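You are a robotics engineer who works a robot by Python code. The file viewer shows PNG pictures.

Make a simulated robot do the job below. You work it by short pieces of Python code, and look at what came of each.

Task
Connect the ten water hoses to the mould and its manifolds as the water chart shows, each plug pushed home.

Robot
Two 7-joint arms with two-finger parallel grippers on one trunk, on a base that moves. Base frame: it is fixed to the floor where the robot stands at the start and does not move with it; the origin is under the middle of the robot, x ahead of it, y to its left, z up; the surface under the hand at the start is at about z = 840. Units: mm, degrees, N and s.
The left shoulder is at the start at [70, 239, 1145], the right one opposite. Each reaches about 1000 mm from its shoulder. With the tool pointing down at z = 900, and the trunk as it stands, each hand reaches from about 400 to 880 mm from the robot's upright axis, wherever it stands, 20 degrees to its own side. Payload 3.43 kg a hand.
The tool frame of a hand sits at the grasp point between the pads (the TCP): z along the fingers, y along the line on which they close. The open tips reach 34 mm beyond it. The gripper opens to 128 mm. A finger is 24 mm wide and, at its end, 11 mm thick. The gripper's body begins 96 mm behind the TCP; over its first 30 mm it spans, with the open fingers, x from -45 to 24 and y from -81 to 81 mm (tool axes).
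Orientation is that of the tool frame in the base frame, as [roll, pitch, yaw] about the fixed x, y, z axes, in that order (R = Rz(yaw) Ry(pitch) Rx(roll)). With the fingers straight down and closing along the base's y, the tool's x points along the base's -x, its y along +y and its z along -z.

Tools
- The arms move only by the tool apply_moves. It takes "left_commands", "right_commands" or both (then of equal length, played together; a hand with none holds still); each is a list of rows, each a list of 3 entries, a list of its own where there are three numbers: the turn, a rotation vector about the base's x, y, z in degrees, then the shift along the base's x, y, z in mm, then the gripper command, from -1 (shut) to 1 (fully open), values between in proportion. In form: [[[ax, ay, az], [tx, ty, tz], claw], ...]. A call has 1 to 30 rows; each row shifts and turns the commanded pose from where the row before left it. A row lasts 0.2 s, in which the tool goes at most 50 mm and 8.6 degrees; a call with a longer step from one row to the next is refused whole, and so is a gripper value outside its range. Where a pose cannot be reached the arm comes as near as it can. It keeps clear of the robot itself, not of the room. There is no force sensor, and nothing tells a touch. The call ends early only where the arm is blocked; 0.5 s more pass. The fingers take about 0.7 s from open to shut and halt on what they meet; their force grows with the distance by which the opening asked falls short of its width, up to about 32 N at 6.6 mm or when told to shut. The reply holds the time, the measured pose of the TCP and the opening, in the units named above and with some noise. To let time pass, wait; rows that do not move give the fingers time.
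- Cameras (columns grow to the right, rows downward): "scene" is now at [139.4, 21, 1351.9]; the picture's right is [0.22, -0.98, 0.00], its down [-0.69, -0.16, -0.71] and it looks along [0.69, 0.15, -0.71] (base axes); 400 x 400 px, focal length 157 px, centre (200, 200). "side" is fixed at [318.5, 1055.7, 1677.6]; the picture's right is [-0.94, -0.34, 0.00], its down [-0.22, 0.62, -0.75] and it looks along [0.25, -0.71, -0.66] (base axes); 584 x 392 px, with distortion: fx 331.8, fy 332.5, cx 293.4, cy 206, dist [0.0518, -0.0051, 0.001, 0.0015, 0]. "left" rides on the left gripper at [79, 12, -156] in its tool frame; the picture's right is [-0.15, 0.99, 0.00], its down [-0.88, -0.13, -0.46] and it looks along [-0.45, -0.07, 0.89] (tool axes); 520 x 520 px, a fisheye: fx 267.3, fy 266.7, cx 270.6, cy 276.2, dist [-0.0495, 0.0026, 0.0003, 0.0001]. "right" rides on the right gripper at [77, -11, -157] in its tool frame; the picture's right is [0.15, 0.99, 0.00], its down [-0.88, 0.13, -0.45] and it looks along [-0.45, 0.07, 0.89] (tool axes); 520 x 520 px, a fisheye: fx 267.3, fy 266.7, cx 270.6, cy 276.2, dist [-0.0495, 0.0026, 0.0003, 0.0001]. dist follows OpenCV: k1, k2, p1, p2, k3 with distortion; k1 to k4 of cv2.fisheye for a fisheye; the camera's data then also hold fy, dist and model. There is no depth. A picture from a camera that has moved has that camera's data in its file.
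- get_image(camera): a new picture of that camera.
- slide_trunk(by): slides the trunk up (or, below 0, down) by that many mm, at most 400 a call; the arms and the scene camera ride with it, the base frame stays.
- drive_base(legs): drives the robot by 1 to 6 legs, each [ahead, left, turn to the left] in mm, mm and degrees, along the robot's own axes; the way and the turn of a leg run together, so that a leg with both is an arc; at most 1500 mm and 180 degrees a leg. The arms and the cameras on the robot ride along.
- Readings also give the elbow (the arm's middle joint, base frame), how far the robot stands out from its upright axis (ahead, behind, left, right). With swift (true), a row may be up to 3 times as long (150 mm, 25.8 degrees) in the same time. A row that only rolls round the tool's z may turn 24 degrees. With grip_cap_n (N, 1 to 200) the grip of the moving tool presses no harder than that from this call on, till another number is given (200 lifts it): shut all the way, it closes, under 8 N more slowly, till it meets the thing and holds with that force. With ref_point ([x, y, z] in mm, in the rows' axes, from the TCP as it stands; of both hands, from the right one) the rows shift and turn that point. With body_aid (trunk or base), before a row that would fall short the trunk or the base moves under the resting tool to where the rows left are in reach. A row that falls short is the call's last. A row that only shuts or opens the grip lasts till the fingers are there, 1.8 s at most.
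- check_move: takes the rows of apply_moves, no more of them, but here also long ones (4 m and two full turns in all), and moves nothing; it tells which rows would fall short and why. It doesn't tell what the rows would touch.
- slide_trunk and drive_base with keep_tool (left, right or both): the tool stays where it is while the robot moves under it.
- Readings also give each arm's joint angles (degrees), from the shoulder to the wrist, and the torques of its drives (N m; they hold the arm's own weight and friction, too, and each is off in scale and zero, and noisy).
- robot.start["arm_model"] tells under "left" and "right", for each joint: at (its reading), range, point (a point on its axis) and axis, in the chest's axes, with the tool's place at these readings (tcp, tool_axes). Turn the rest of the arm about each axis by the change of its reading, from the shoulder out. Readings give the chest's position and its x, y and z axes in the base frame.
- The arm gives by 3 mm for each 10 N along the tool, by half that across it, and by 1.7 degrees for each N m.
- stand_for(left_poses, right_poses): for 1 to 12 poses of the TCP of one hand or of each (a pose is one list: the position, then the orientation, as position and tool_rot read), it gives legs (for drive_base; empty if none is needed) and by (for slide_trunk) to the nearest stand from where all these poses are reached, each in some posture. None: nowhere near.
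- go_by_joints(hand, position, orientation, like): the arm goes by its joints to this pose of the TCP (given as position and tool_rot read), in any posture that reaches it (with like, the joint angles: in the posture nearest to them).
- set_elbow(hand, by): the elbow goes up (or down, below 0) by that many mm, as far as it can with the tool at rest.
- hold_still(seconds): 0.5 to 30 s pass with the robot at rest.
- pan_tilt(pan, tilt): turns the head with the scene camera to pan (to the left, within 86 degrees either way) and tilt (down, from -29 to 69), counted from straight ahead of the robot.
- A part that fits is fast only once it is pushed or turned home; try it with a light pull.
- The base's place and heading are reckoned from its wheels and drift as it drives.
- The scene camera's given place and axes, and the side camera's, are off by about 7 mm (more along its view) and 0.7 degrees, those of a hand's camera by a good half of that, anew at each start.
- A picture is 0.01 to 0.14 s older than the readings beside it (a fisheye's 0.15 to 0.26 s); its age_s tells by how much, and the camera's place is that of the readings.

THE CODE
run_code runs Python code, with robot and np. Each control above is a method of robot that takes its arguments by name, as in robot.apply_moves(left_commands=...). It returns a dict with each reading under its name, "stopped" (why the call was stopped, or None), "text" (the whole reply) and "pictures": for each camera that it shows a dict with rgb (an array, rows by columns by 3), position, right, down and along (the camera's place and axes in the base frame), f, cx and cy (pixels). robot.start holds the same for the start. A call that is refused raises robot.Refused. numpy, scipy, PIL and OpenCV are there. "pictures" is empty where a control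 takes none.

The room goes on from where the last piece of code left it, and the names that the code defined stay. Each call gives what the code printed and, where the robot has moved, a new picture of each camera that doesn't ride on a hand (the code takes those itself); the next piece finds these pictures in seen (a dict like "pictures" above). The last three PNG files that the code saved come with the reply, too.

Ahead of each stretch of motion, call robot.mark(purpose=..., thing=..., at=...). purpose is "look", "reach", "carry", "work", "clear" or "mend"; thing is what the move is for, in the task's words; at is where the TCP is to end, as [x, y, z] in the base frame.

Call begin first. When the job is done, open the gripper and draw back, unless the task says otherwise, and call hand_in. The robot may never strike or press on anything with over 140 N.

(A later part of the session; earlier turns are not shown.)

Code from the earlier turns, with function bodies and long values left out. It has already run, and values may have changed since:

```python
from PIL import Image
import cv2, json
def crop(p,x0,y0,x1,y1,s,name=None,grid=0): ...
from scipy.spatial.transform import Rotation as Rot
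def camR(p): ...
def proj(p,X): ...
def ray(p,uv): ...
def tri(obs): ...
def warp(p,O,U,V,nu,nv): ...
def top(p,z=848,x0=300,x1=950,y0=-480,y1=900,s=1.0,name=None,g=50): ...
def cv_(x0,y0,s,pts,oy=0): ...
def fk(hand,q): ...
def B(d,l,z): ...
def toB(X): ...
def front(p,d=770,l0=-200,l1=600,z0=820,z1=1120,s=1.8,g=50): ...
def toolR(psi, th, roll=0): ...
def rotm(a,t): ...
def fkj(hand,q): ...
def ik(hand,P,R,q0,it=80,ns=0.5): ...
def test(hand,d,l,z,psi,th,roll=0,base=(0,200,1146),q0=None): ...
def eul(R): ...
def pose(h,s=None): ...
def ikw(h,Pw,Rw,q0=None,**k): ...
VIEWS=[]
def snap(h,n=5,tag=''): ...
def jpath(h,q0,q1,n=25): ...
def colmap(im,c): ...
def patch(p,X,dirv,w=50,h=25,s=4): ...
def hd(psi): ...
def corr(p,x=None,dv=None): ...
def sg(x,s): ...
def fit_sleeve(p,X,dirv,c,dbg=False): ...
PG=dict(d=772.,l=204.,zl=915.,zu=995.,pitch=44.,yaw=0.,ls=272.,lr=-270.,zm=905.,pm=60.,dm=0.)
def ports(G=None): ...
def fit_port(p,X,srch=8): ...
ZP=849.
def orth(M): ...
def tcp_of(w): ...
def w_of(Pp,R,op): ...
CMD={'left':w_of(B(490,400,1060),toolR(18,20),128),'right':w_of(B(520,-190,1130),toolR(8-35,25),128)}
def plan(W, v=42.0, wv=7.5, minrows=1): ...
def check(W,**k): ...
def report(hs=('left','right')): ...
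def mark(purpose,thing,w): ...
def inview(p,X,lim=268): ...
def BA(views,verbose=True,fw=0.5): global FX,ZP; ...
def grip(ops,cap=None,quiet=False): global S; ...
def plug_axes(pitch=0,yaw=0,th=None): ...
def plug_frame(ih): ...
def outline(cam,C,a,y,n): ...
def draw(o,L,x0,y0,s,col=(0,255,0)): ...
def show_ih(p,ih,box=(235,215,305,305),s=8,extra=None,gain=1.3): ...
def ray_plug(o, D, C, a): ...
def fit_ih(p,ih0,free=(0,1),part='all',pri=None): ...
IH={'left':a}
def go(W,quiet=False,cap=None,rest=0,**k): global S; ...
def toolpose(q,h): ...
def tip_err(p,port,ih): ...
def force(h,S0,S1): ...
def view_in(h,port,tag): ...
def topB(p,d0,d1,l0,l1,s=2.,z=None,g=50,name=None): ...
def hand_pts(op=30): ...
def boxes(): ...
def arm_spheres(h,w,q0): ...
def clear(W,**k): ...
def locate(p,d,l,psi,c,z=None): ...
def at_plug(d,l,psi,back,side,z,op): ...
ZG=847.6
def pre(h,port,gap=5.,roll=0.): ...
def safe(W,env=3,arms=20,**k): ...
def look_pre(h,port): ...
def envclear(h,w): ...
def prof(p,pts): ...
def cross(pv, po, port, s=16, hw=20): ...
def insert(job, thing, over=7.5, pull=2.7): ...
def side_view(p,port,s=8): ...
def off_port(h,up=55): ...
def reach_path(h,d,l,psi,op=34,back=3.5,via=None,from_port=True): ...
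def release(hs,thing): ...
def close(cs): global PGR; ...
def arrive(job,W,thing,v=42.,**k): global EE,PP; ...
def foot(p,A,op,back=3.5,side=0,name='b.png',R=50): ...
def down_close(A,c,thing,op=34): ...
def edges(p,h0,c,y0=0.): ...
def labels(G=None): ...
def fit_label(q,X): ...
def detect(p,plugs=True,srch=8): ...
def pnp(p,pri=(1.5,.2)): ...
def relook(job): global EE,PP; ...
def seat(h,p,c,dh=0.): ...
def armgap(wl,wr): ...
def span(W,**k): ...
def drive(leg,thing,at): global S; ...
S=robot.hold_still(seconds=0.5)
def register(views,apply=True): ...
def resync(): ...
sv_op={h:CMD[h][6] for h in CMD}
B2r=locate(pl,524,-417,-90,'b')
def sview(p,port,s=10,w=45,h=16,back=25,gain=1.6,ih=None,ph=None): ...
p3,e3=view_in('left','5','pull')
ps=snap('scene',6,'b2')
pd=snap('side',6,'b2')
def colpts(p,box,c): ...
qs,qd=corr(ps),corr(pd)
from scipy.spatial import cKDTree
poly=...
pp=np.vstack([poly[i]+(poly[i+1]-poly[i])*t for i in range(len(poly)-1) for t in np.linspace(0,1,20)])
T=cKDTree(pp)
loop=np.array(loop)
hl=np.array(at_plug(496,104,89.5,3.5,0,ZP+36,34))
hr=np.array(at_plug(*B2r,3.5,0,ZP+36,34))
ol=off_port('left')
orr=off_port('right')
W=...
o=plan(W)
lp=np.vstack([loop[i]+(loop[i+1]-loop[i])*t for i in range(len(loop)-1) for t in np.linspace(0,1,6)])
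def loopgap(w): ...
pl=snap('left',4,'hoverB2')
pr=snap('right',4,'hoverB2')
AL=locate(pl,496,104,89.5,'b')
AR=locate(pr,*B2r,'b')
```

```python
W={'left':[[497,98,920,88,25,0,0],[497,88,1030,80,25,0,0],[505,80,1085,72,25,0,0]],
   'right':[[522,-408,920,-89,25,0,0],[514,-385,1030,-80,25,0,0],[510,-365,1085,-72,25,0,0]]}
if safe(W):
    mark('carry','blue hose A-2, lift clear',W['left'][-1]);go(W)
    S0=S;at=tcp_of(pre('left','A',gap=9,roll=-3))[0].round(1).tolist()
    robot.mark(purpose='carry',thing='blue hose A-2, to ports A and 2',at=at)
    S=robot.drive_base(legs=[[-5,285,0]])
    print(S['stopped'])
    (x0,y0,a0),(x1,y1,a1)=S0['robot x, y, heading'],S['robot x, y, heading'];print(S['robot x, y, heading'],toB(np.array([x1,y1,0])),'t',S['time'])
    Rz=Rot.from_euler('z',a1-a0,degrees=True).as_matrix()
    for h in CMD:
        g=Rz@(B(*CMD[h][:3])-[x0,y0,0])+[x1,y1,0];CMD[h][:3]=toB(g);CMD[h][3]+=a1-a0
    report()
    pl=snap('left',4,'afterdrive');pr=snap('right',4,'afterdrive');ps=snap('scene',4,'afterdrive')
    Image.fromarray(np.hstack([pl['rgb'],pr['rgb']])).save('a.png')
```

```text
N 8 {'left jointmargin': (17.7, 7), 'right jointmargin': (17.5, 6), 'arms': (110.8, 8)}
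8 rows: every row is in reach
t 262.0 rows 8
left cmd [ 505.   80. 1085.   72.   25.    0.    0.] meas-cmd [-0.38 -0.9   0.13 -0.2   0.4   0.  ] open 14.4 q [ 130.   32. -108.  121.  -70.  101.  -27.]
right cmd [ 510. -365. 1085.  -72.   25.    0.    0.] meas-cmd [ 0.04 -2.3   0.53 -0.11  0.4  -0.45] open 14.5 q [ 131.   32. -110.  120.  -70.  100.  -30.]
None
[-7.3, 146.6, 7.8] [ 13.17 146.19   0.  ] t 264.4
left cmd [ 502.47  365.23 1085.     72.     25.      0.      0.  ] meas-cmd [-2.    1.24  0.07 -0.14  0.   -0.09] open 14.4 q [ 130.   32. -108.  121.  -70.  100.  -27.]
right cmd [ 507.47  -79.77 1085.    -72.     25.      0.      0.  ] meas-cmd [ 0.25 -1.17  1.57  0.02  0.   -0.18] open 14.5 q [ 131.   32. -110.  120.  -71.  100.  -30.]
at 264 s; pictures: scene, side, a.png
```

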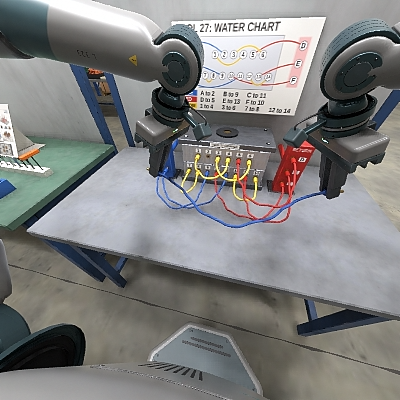

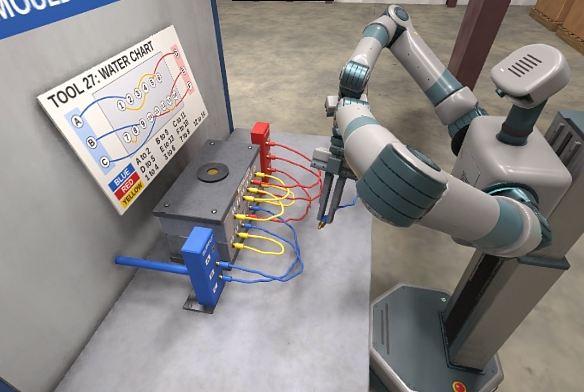

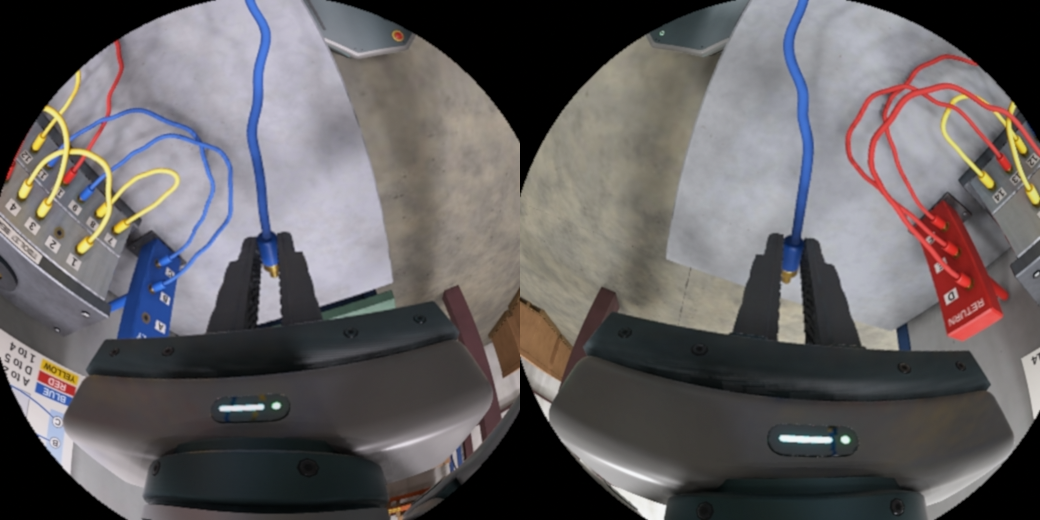

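```python
for p in (pl,pr): detect(p,plugs=False,srch=10);print(list(p['obs']))
print(PG);register([pl,pr],apply=False)
for p in (pl,pr): print(pnp(p,pri=(5,.2))[1:3])
def dots(p,G=None):
    im=cv2.resize(p['rgb'],None,fx=3,fy=3,interpolation=cv2.INTER_CUBIC)
    for k,X in {**ports(G),**labels(G)}.items():
        u=(proj(corr(p),X)[0]+.5)*3
        if np.isfinite(u).all(): cv2.circle(im,(int(u[0]),int(u[1])),2,(0,255,0),-1)
    return im
Image.fromarray(np.hstack([dots(pl)[300:1100,0:620],dots(pr)[300:1100,1060:1560]])).save('a.png')
```

```text
['2', 'A', 'L1', 'L2']
['LD']
{'d': np.float64(777.9185091456159), 'l': np.float64(197.93961941176508), 'zl': 913.7920903185712, 'zu': 993.9396755944939, 'pitch': 44.000897447659604, 'yaw': np.float64(-0.10442421906072144), 'ls': 270.4226397863558, 'lr': -269.9130954403382, 'zm': 903.954393769138, 'pm': 60.02877991705453, 'dm': -0.3319974421457741}
shift [ 2.05  1.65 -0.33] sd [1.4  1.   0.25] rms 0.36
(array([ 2.65, -2.16, -3.45,  0.02, -0.01, -0.03]), np.float64(0.03239637439201431))
(array([-0.29,  0.63,  0.15,  0.01,  0.  , -0.  ]), np.float64(0.00301213508698151))
at 264 s; pictures: a.png
```

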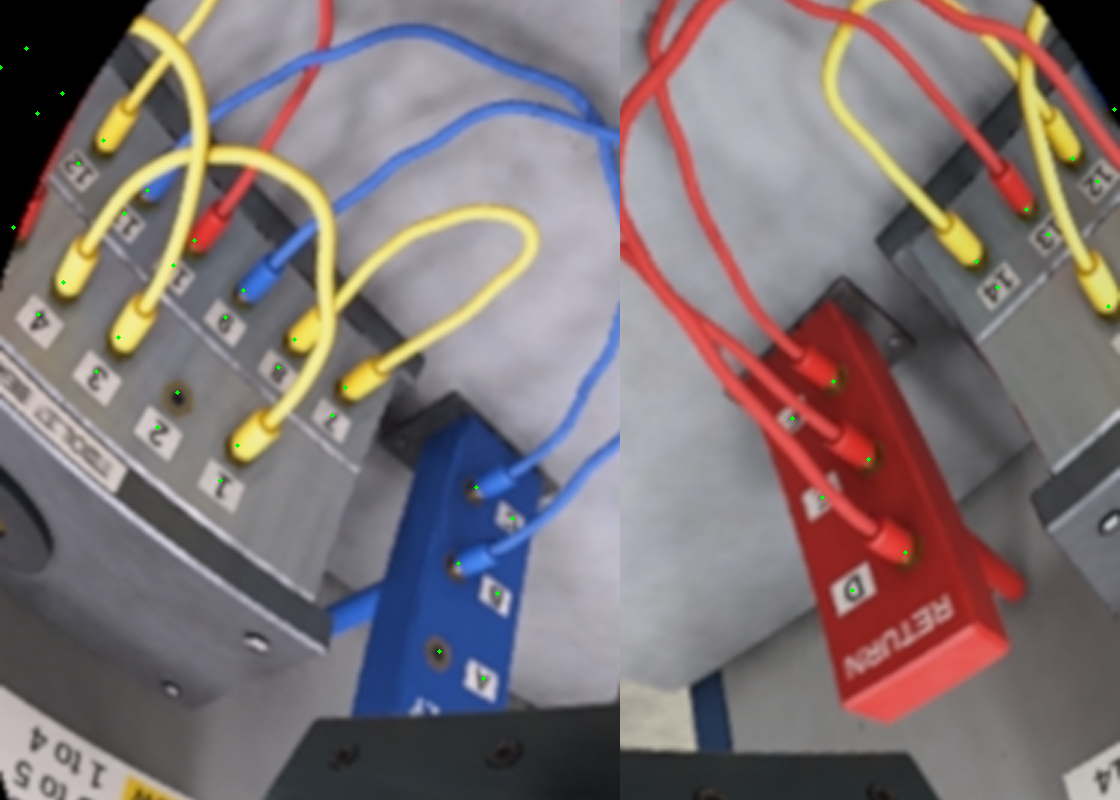

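```python
resync()
for h in CMD: CMD[h][0]-=0.3
PG['d']+=1.0;PG['l']+=0.8
pL=pre('left','A',gap=9,roll=-3);pR=pre('right','2',gap=9,roll=3);print(pL,pR)
W={'left':[[560,412,1088,50,25,0,0],[655,pL[1]-6,1078,14,25,-2,0],[712,pL[1],1037,0,25,-3,0],pL],
   'right':[[555,70,1095,-50,25,0,0],[660,pR[1]-16,1078,-11,25,2,0],[710,pR[1],1016,0,25,3,0],pR]}
o=plan(W,v=38);print(np.round(np.c_[o['left'][1][:,:4],o['right'][1][:,:4]]))
arrive({'left':'A','right':'2'},W,'blue hose A-2',v=38)
```

```text
[ 731.71  468.83 1024.91   -0.     25.     -3.      0.  ] [729.82 265.22 993.28  -0.    25.     3.     0.  ]
[[ 500.  367. 1085.   72.  508.  -81. 1085.  -72.]
 [ 505.  371. 1086.   70.  511.  -66. 1087.  -70.]
 [ 516.  380. 1087.   66.  518.  -37. 1090.  -67.]
 [ 530.  391. 1087.   61.  529.   -2. 1093.  -62.]
 [ 544.  401. 1088.   56.  541.   34. 1094.  -56.]
 [ 559.  412. 1088.   50.  555.   69. 1095.  -50.]
 [ 574.  422. 1088.   44.  569.  104. 1095.  -44.]
 [ 588.  431. 1087.   39.  584.  138. 1093.  -38.]
 [ 602.  441. 1086.   33.  601.  172. 1091.  -31.]
 [ 618.  450. 1084.   27.  620.  205. 1088.  -24.]
 [ 637.  458. 1081.   20.  641.  234. 1083.  -17.]
 [ 659.  464. 1077.   13.  664.  251. 1076.  -10.]
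 [ 682.  467. 1061.    5.  684.  260. 1054.   -4.]
 [ 706.  469. 1041.    0.  704.  265. 1023.   -0.]
 [ 723.  469. 1030.    0.  721.  265. 1003.    0.]
 [ 732.  469. 1025.   -0.  730.  265.  993.   -0.]]
N 15 {'left jointmargin': (16.7, 0), 'right jointmargin': (17.2, 0), 'arms': (53.7, 8)}
15 rows: every row is in reach
t 268.6 rows 17
left cmd [ 731.71  468.83 1024.91   -0.     25.     -3.      0.  ] meas-cmd [ 2.43 -1.37 -1.06  0.14  0.15 -0.53] open 14.4 q [ 113.   51. -104.   97.  -92.   72. -131.]
right cmd [729.82 265.22 993.28  -0.    25.     3.     0.  ] meas-cmd [-0.28  0.52  0.55  0.14  0.14  0.08] open 14.5 q [ 108.    0. -101.   77.  -94.   74. -101.]
left A: tip-port (d,l,z) [-8.01  0.65 -0.58] plug yaw 0.3 pitch-up 0.0 n 4 rms 0.04 vis-reading [-1.45  1.83  0.47  0.14 -0.14  0.25]
['L1', 'L3', 'LC', 'LB']
right 2: tip-port (d,l,z) [-9.01  1.87 -0.84] plug yaw 0.4 pitch-up -0.1 n 5 rms 0.09 vis-reading [ 0.27  1.04 -1.35  0.29 -0.19 -0.17]
['L4', 'L5', 'L6', 'L7', 'LB']
at 269 s; pictures: scene, side, a.png, b.png, c.png
```

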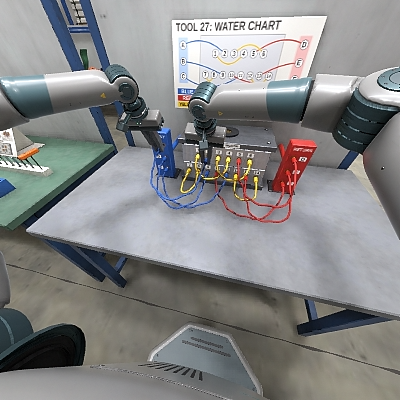

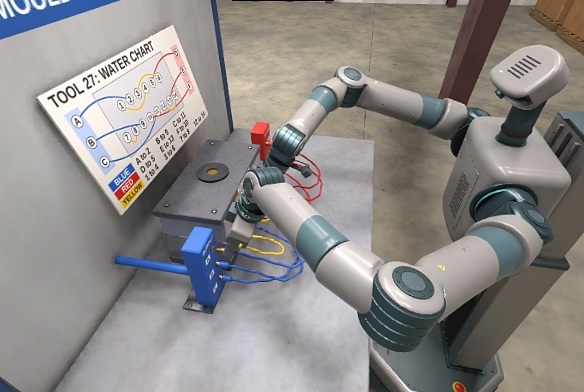

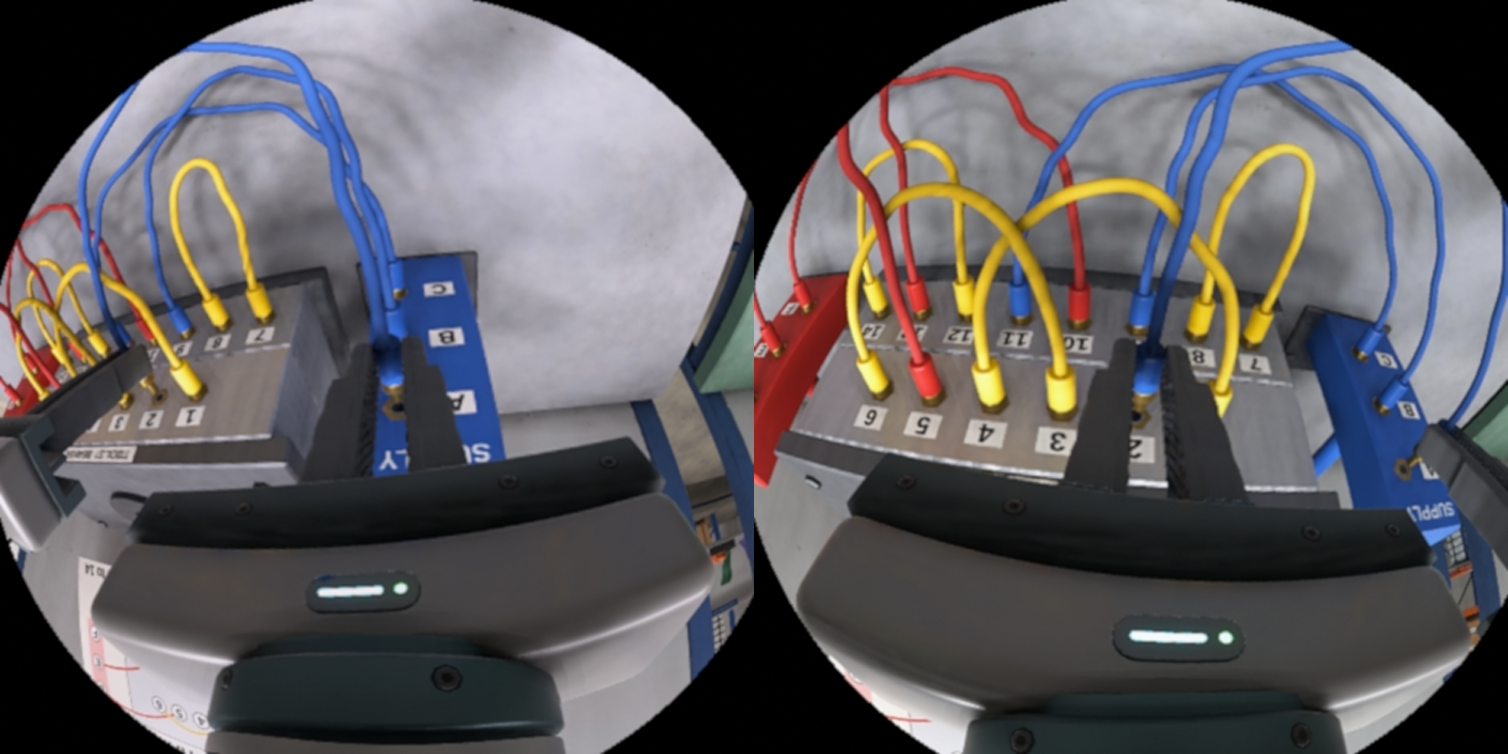

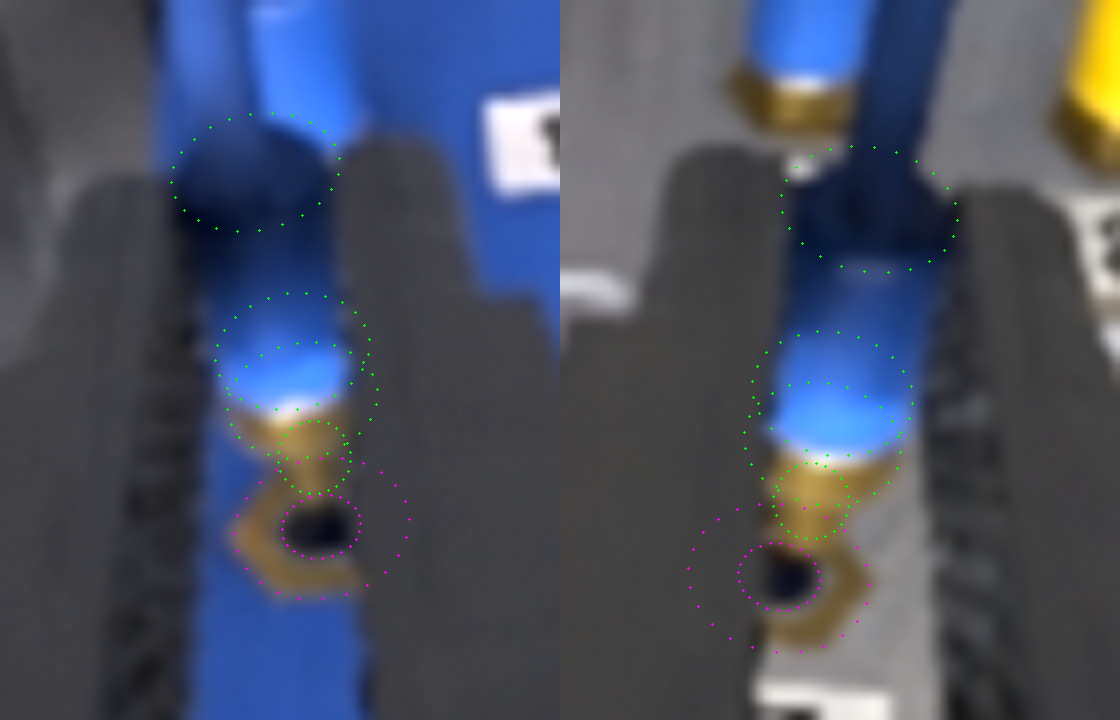

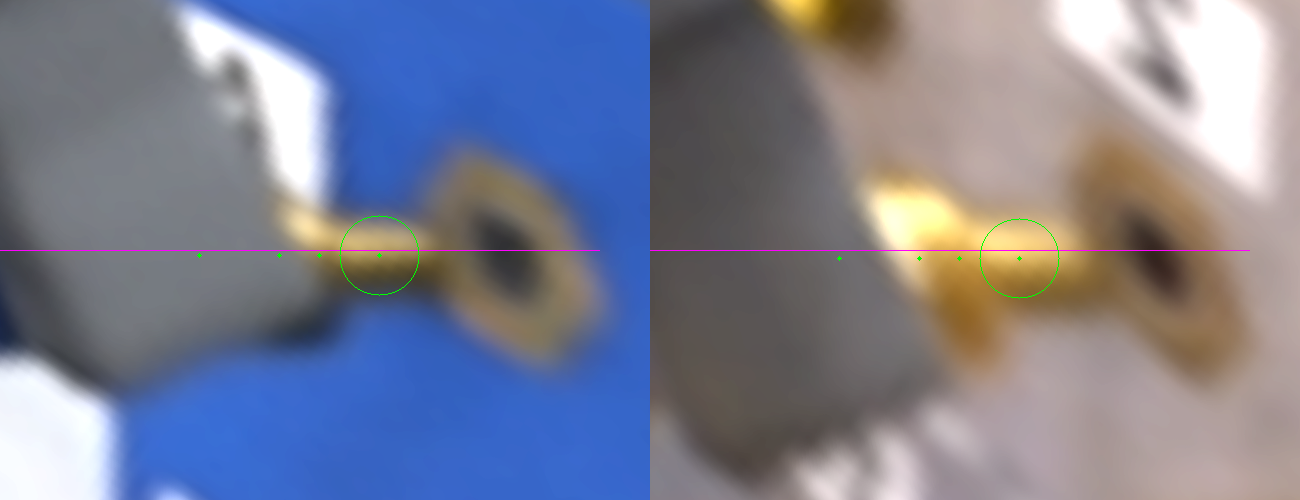

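```python
Image.fromarray(np.vstack([sview(PP['right'],'A',ih=IH['left'],ph=PP['left'],w=50,back=32),sview(PP['left'],'2',ih=IH['right'],ph=PP['right'],w=50,back=32)])).save('a.png')
```

```text
at 269 s; pictures: a.png
```

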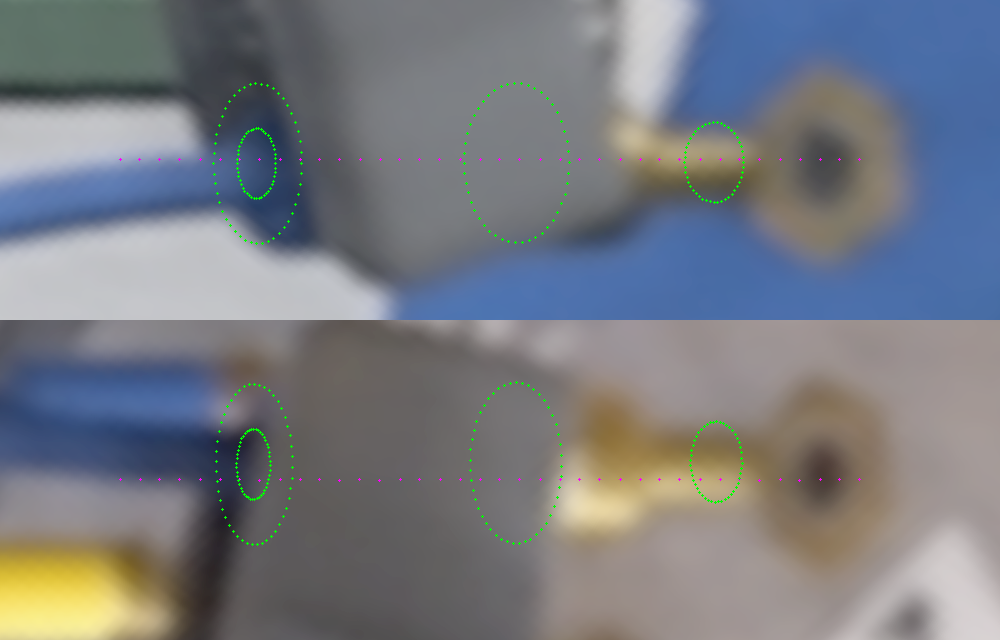

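```python
ok=insert({'left':('A',np.array([-8.0,0.6,-0.5])),'right':('2',np.array([-9.0,1.75,-0.4]))},'blue hose A-2',over=7.5,pull=3.8)
pl=snap('left',6,'xA');pr=snap('right',6,'x2')
for p in (pl,pr):
    detect(p,plugs=False);p['obs'].pop('A',None);p['obs'].pop('2',None)
Image.fromarray(np.vstack([np.hstack([side_view(pl,k,s=8) for k in('A','2')]),np.hstack([side_view(pr,k,s=8) for k in('A','2')])])).save('a.png')
```

```text
left feed depth 5.6 F [ 4.78 -1.81  1.08]
right feed depth 7.9 F [6.81 2.38 0.07]
left press depth 13.3 F [16.87 -2.29  0.99]
right press depth 14.1 F [19.43  4.47  1.3 ]
left pull: cmd 9.7 depth 13.4 F [-10.02  -1.62  -0.37] open 14.4 t 272.2
left A: tip-port (d,l,z) [13.89  0.07  0.49] plug yaw 0.5 pitch-up 0.7 n 3 rms 0.03 vis-reading [-0.95  0.99  1.21  0.07 -0.08  0.1 ]
A HOME
right pull: cmd 10.3 depth 13.4 F [-4.53 -1.81 -1.12] open 14.5 t 272.2
right 2: tip-port (d,l,z) [14.03  0.15 -0.65] plug yaw 0.4 pitch-up 0.2 n 5 rms 0.18 vis-reading [ 0.86  0.57 -0.54  0.04  0.06 -0.14]
2 HOME
at 272 s; pictures: scene, side, ins.png, a.png
```

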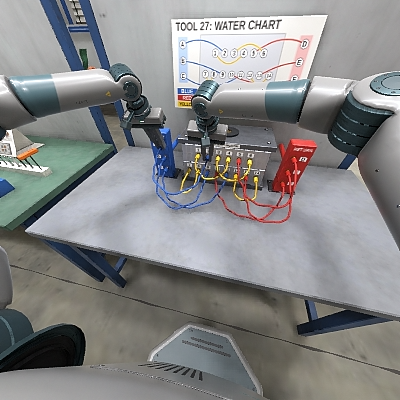

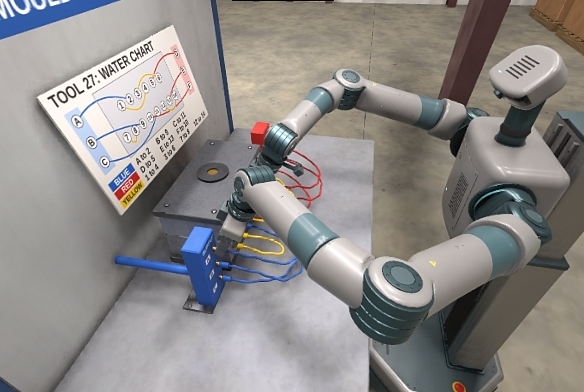

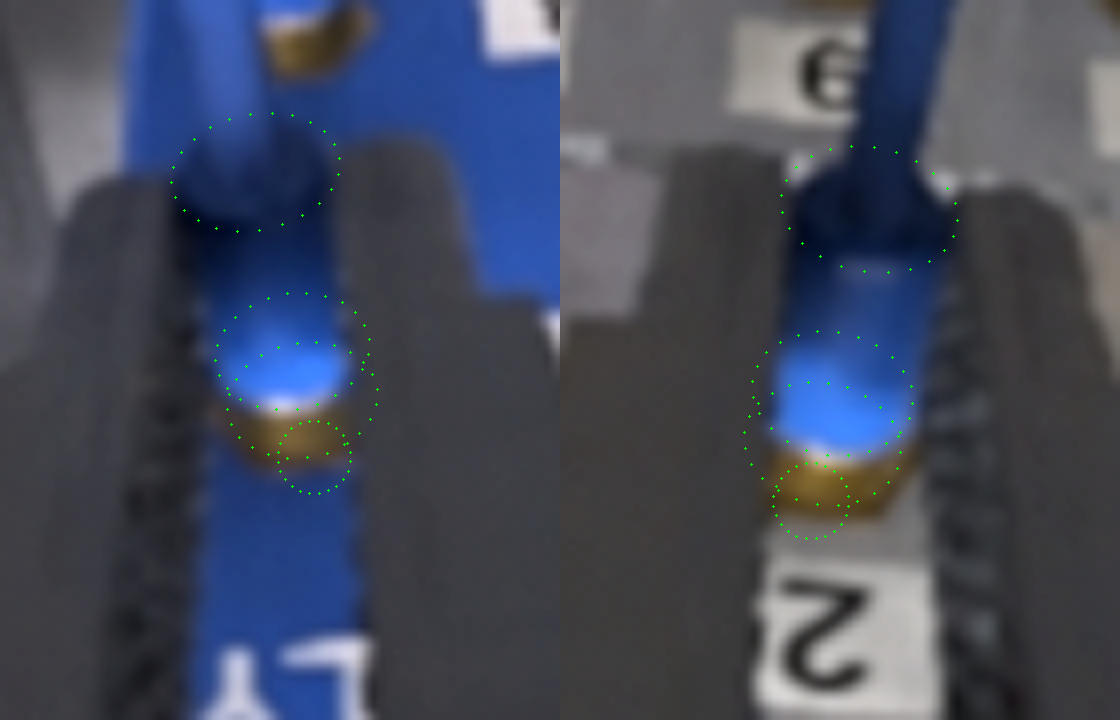

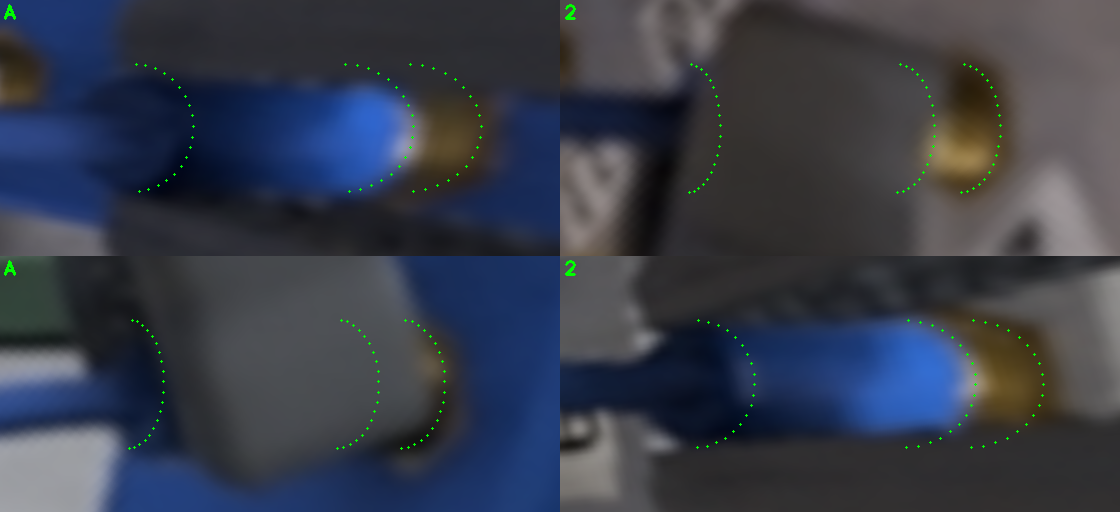

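```python
xs=[p for p in VIEWS if p.get('tag')=='x5' and p['cam']=='right'][-1]
def sv2(p,k,s=5):
    im=side_view(p,k,s=s);return np.clip((im/255.)**(1/1.3)*255,0,255).astype(np.uint8)
rows=[[(pl,'1'),(pr,'3'),(pr,'4'),(pr,'5')],[(pr,'6'),(pl,'7'),(pl,'8'),(pl,'9')],[(pr,'10'),(pr,'11'),(pr,'12'),(pr,'13')],[(pr,'14'),(pr,'B'),(pr,'C'),(pr,'9')],
      [(xs,'12'),(xs,'13'),(xs,'14'),(p3,'F')],[(p3,'E'),(p3,'10'),(p3,'11'),(pr,'7')]]
Image.fromarray(np.vstack([np.hstack([sv2(*a) for a in r]) for r in rows])).save('a.png')
```

```text
at 272 s; pictures: a.png
```

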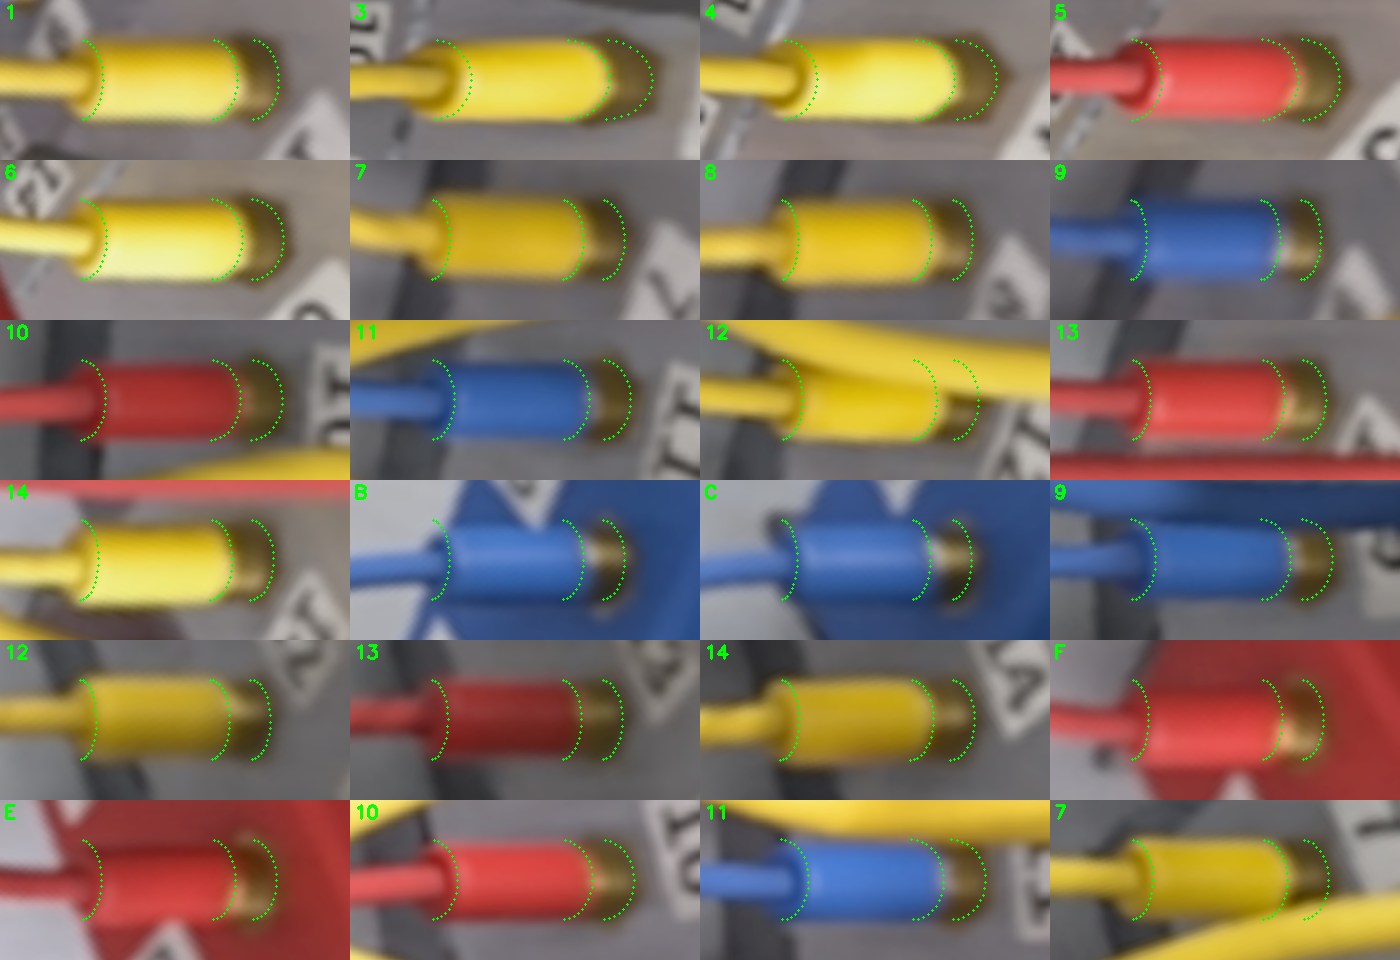

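```python
for h in CMD: sv_op[h]=CMD[h][6];CMD[h][6]=28
ol=off_port('left');ol[1]+=2;orr=off_port('right');orr[1]-=2
W={'left':[ol,[660,455,1110,0,25,0,60],[590,430,1120,0,25,0,90]],
   'right':[orr,[660,215,1095,0,25,0,60],[590,130,1120,0,25,0,90]]}
ok=safe(W)
for h in CMD: CMD[h][6]=sv_op[h]
if ok:
    release(['left','right'],'blue hose A-2')
    mark('clear','blue hose A-2, draw the hands back',W['left'][-1]);go(W,rest=2)
    fl=snap('left',8,'final');fr=snap('right',8,'final');fs=snap('scene',6,'final')
    for p in (fl,fr): detect(p,plugs=False);print(list(p['obs']))
    Image.fromarray(np.hstack([cv2.resize(p['rgb'][::-1,::-1],None,fx=1.5,fy=1.5,interpolation=cv2.INTER_CUBIC) for p in (fl,fr)])).save('a.png')
    crop(fs,130,120,330,240,6,'b.png')
    rows=[[(fl,'A'),(fr,'A'),(fl,'2'),(fr,'2')],[(fl,'B'),(fl,'C'),(fr,'D'),(fr,'E')],[(fr,'F'),(fl,'1'),(fr,'3'),(fr,'5')]]
    Image.fromarray(np.vstack([np.hstack([sv2(*a) for a in r]) for r in rows])).save('c.png')
```

```text
N 8 {'left jointmargin': (25.3, 8), 'left sup': (15.8, 0), 'right jointmargin': (22.1, 0), 'right mould': (16.1, 0), 'right top': (21.5, 1), 'arms': (87.9, 0)}
8 rows: every row is in reach
t 276.1 rows 10
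left cmd [ 590.  430. 1120.    0.   25.    0.   90.] meas-cmd [ 1.39 -0.21 -0.03  0.   -0.    0.  ] open 90.3 q [ 128.   54. -101.  118.  -84.   86. -116.]
right cmd [ 590.  130. 1120.    0.   25.    0.   90.] meas-cmd [ 0.08 -1.21 -0.43  0.04  0.    0.09] open 90.4 q [123.  20. -95. 109. -84.  85. -91.]
['LA']
['L4', 'L6']
at 276 s; pictures: scene, side, a.png, b.png, c.png
```

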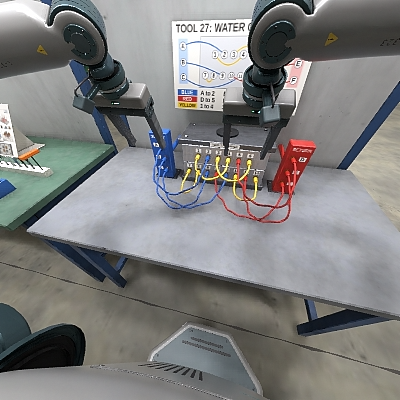

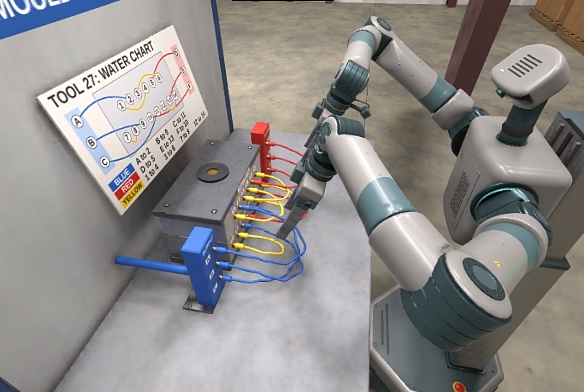

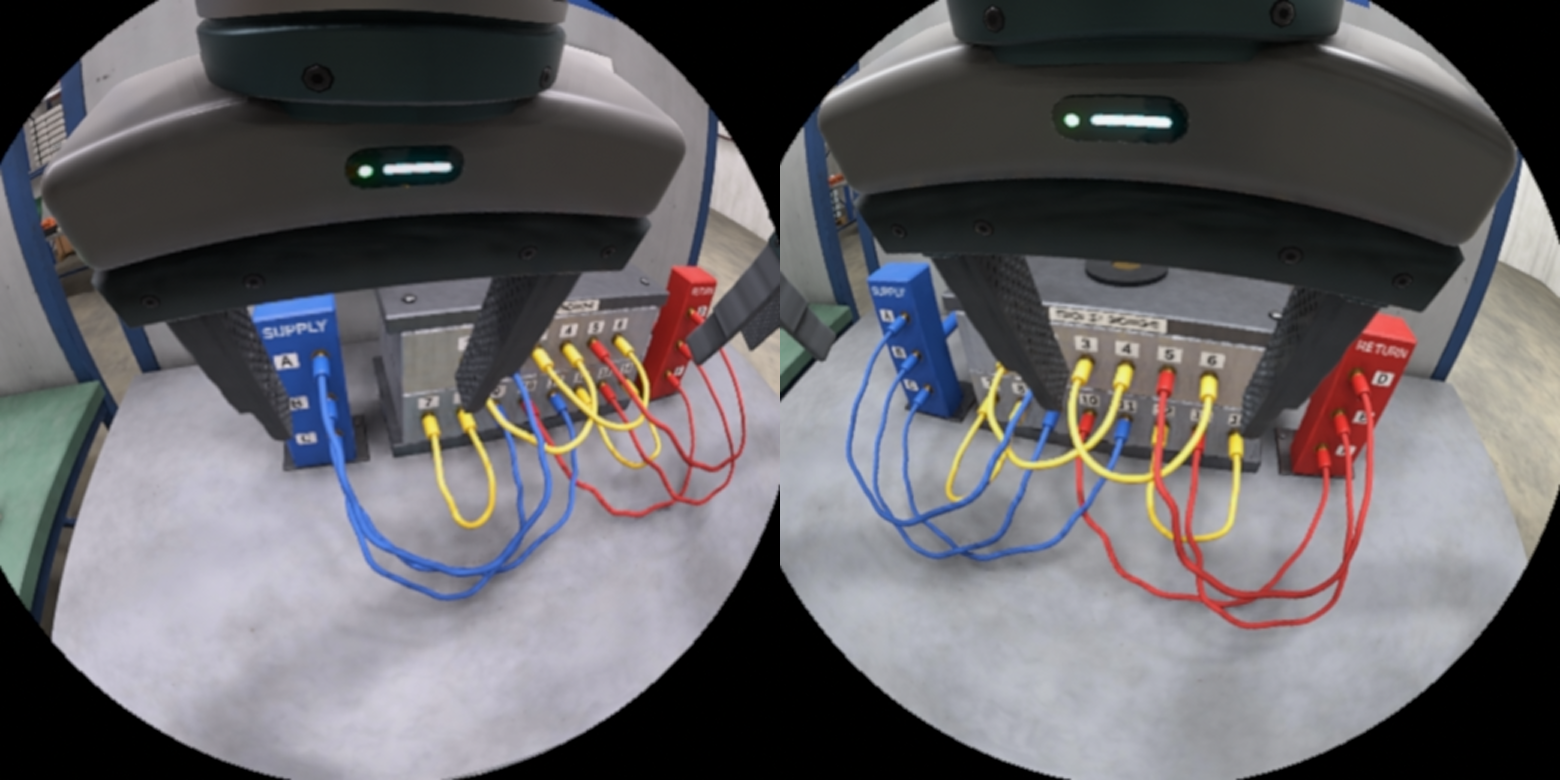

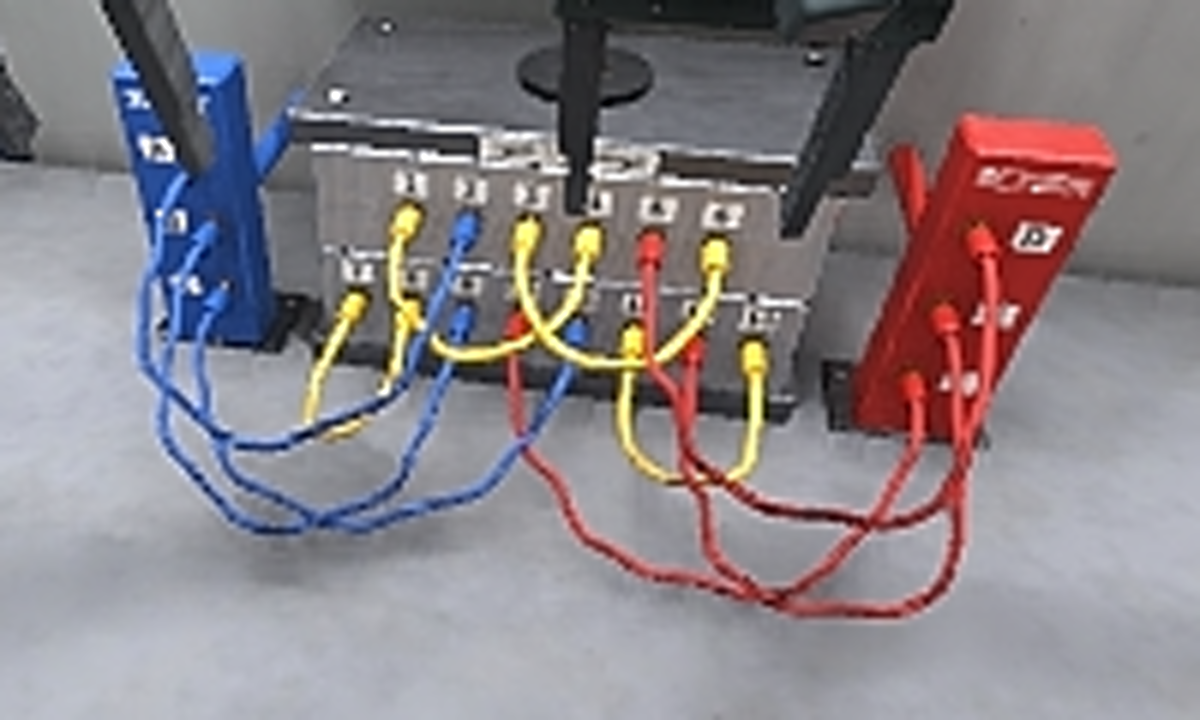

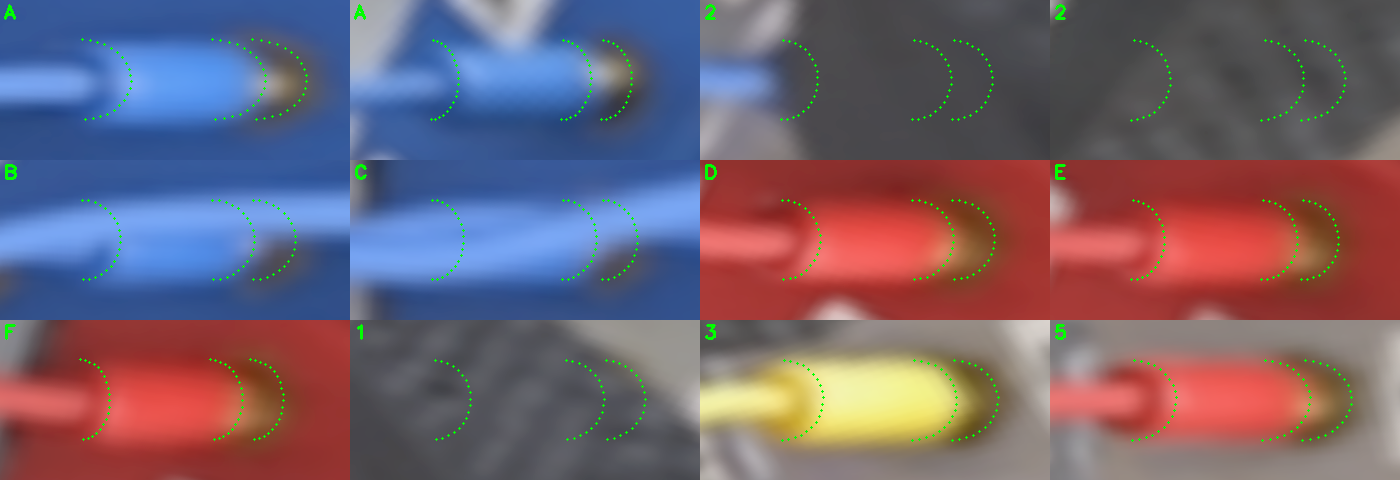

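Request:
hand_in()

```text
Handed in.
```

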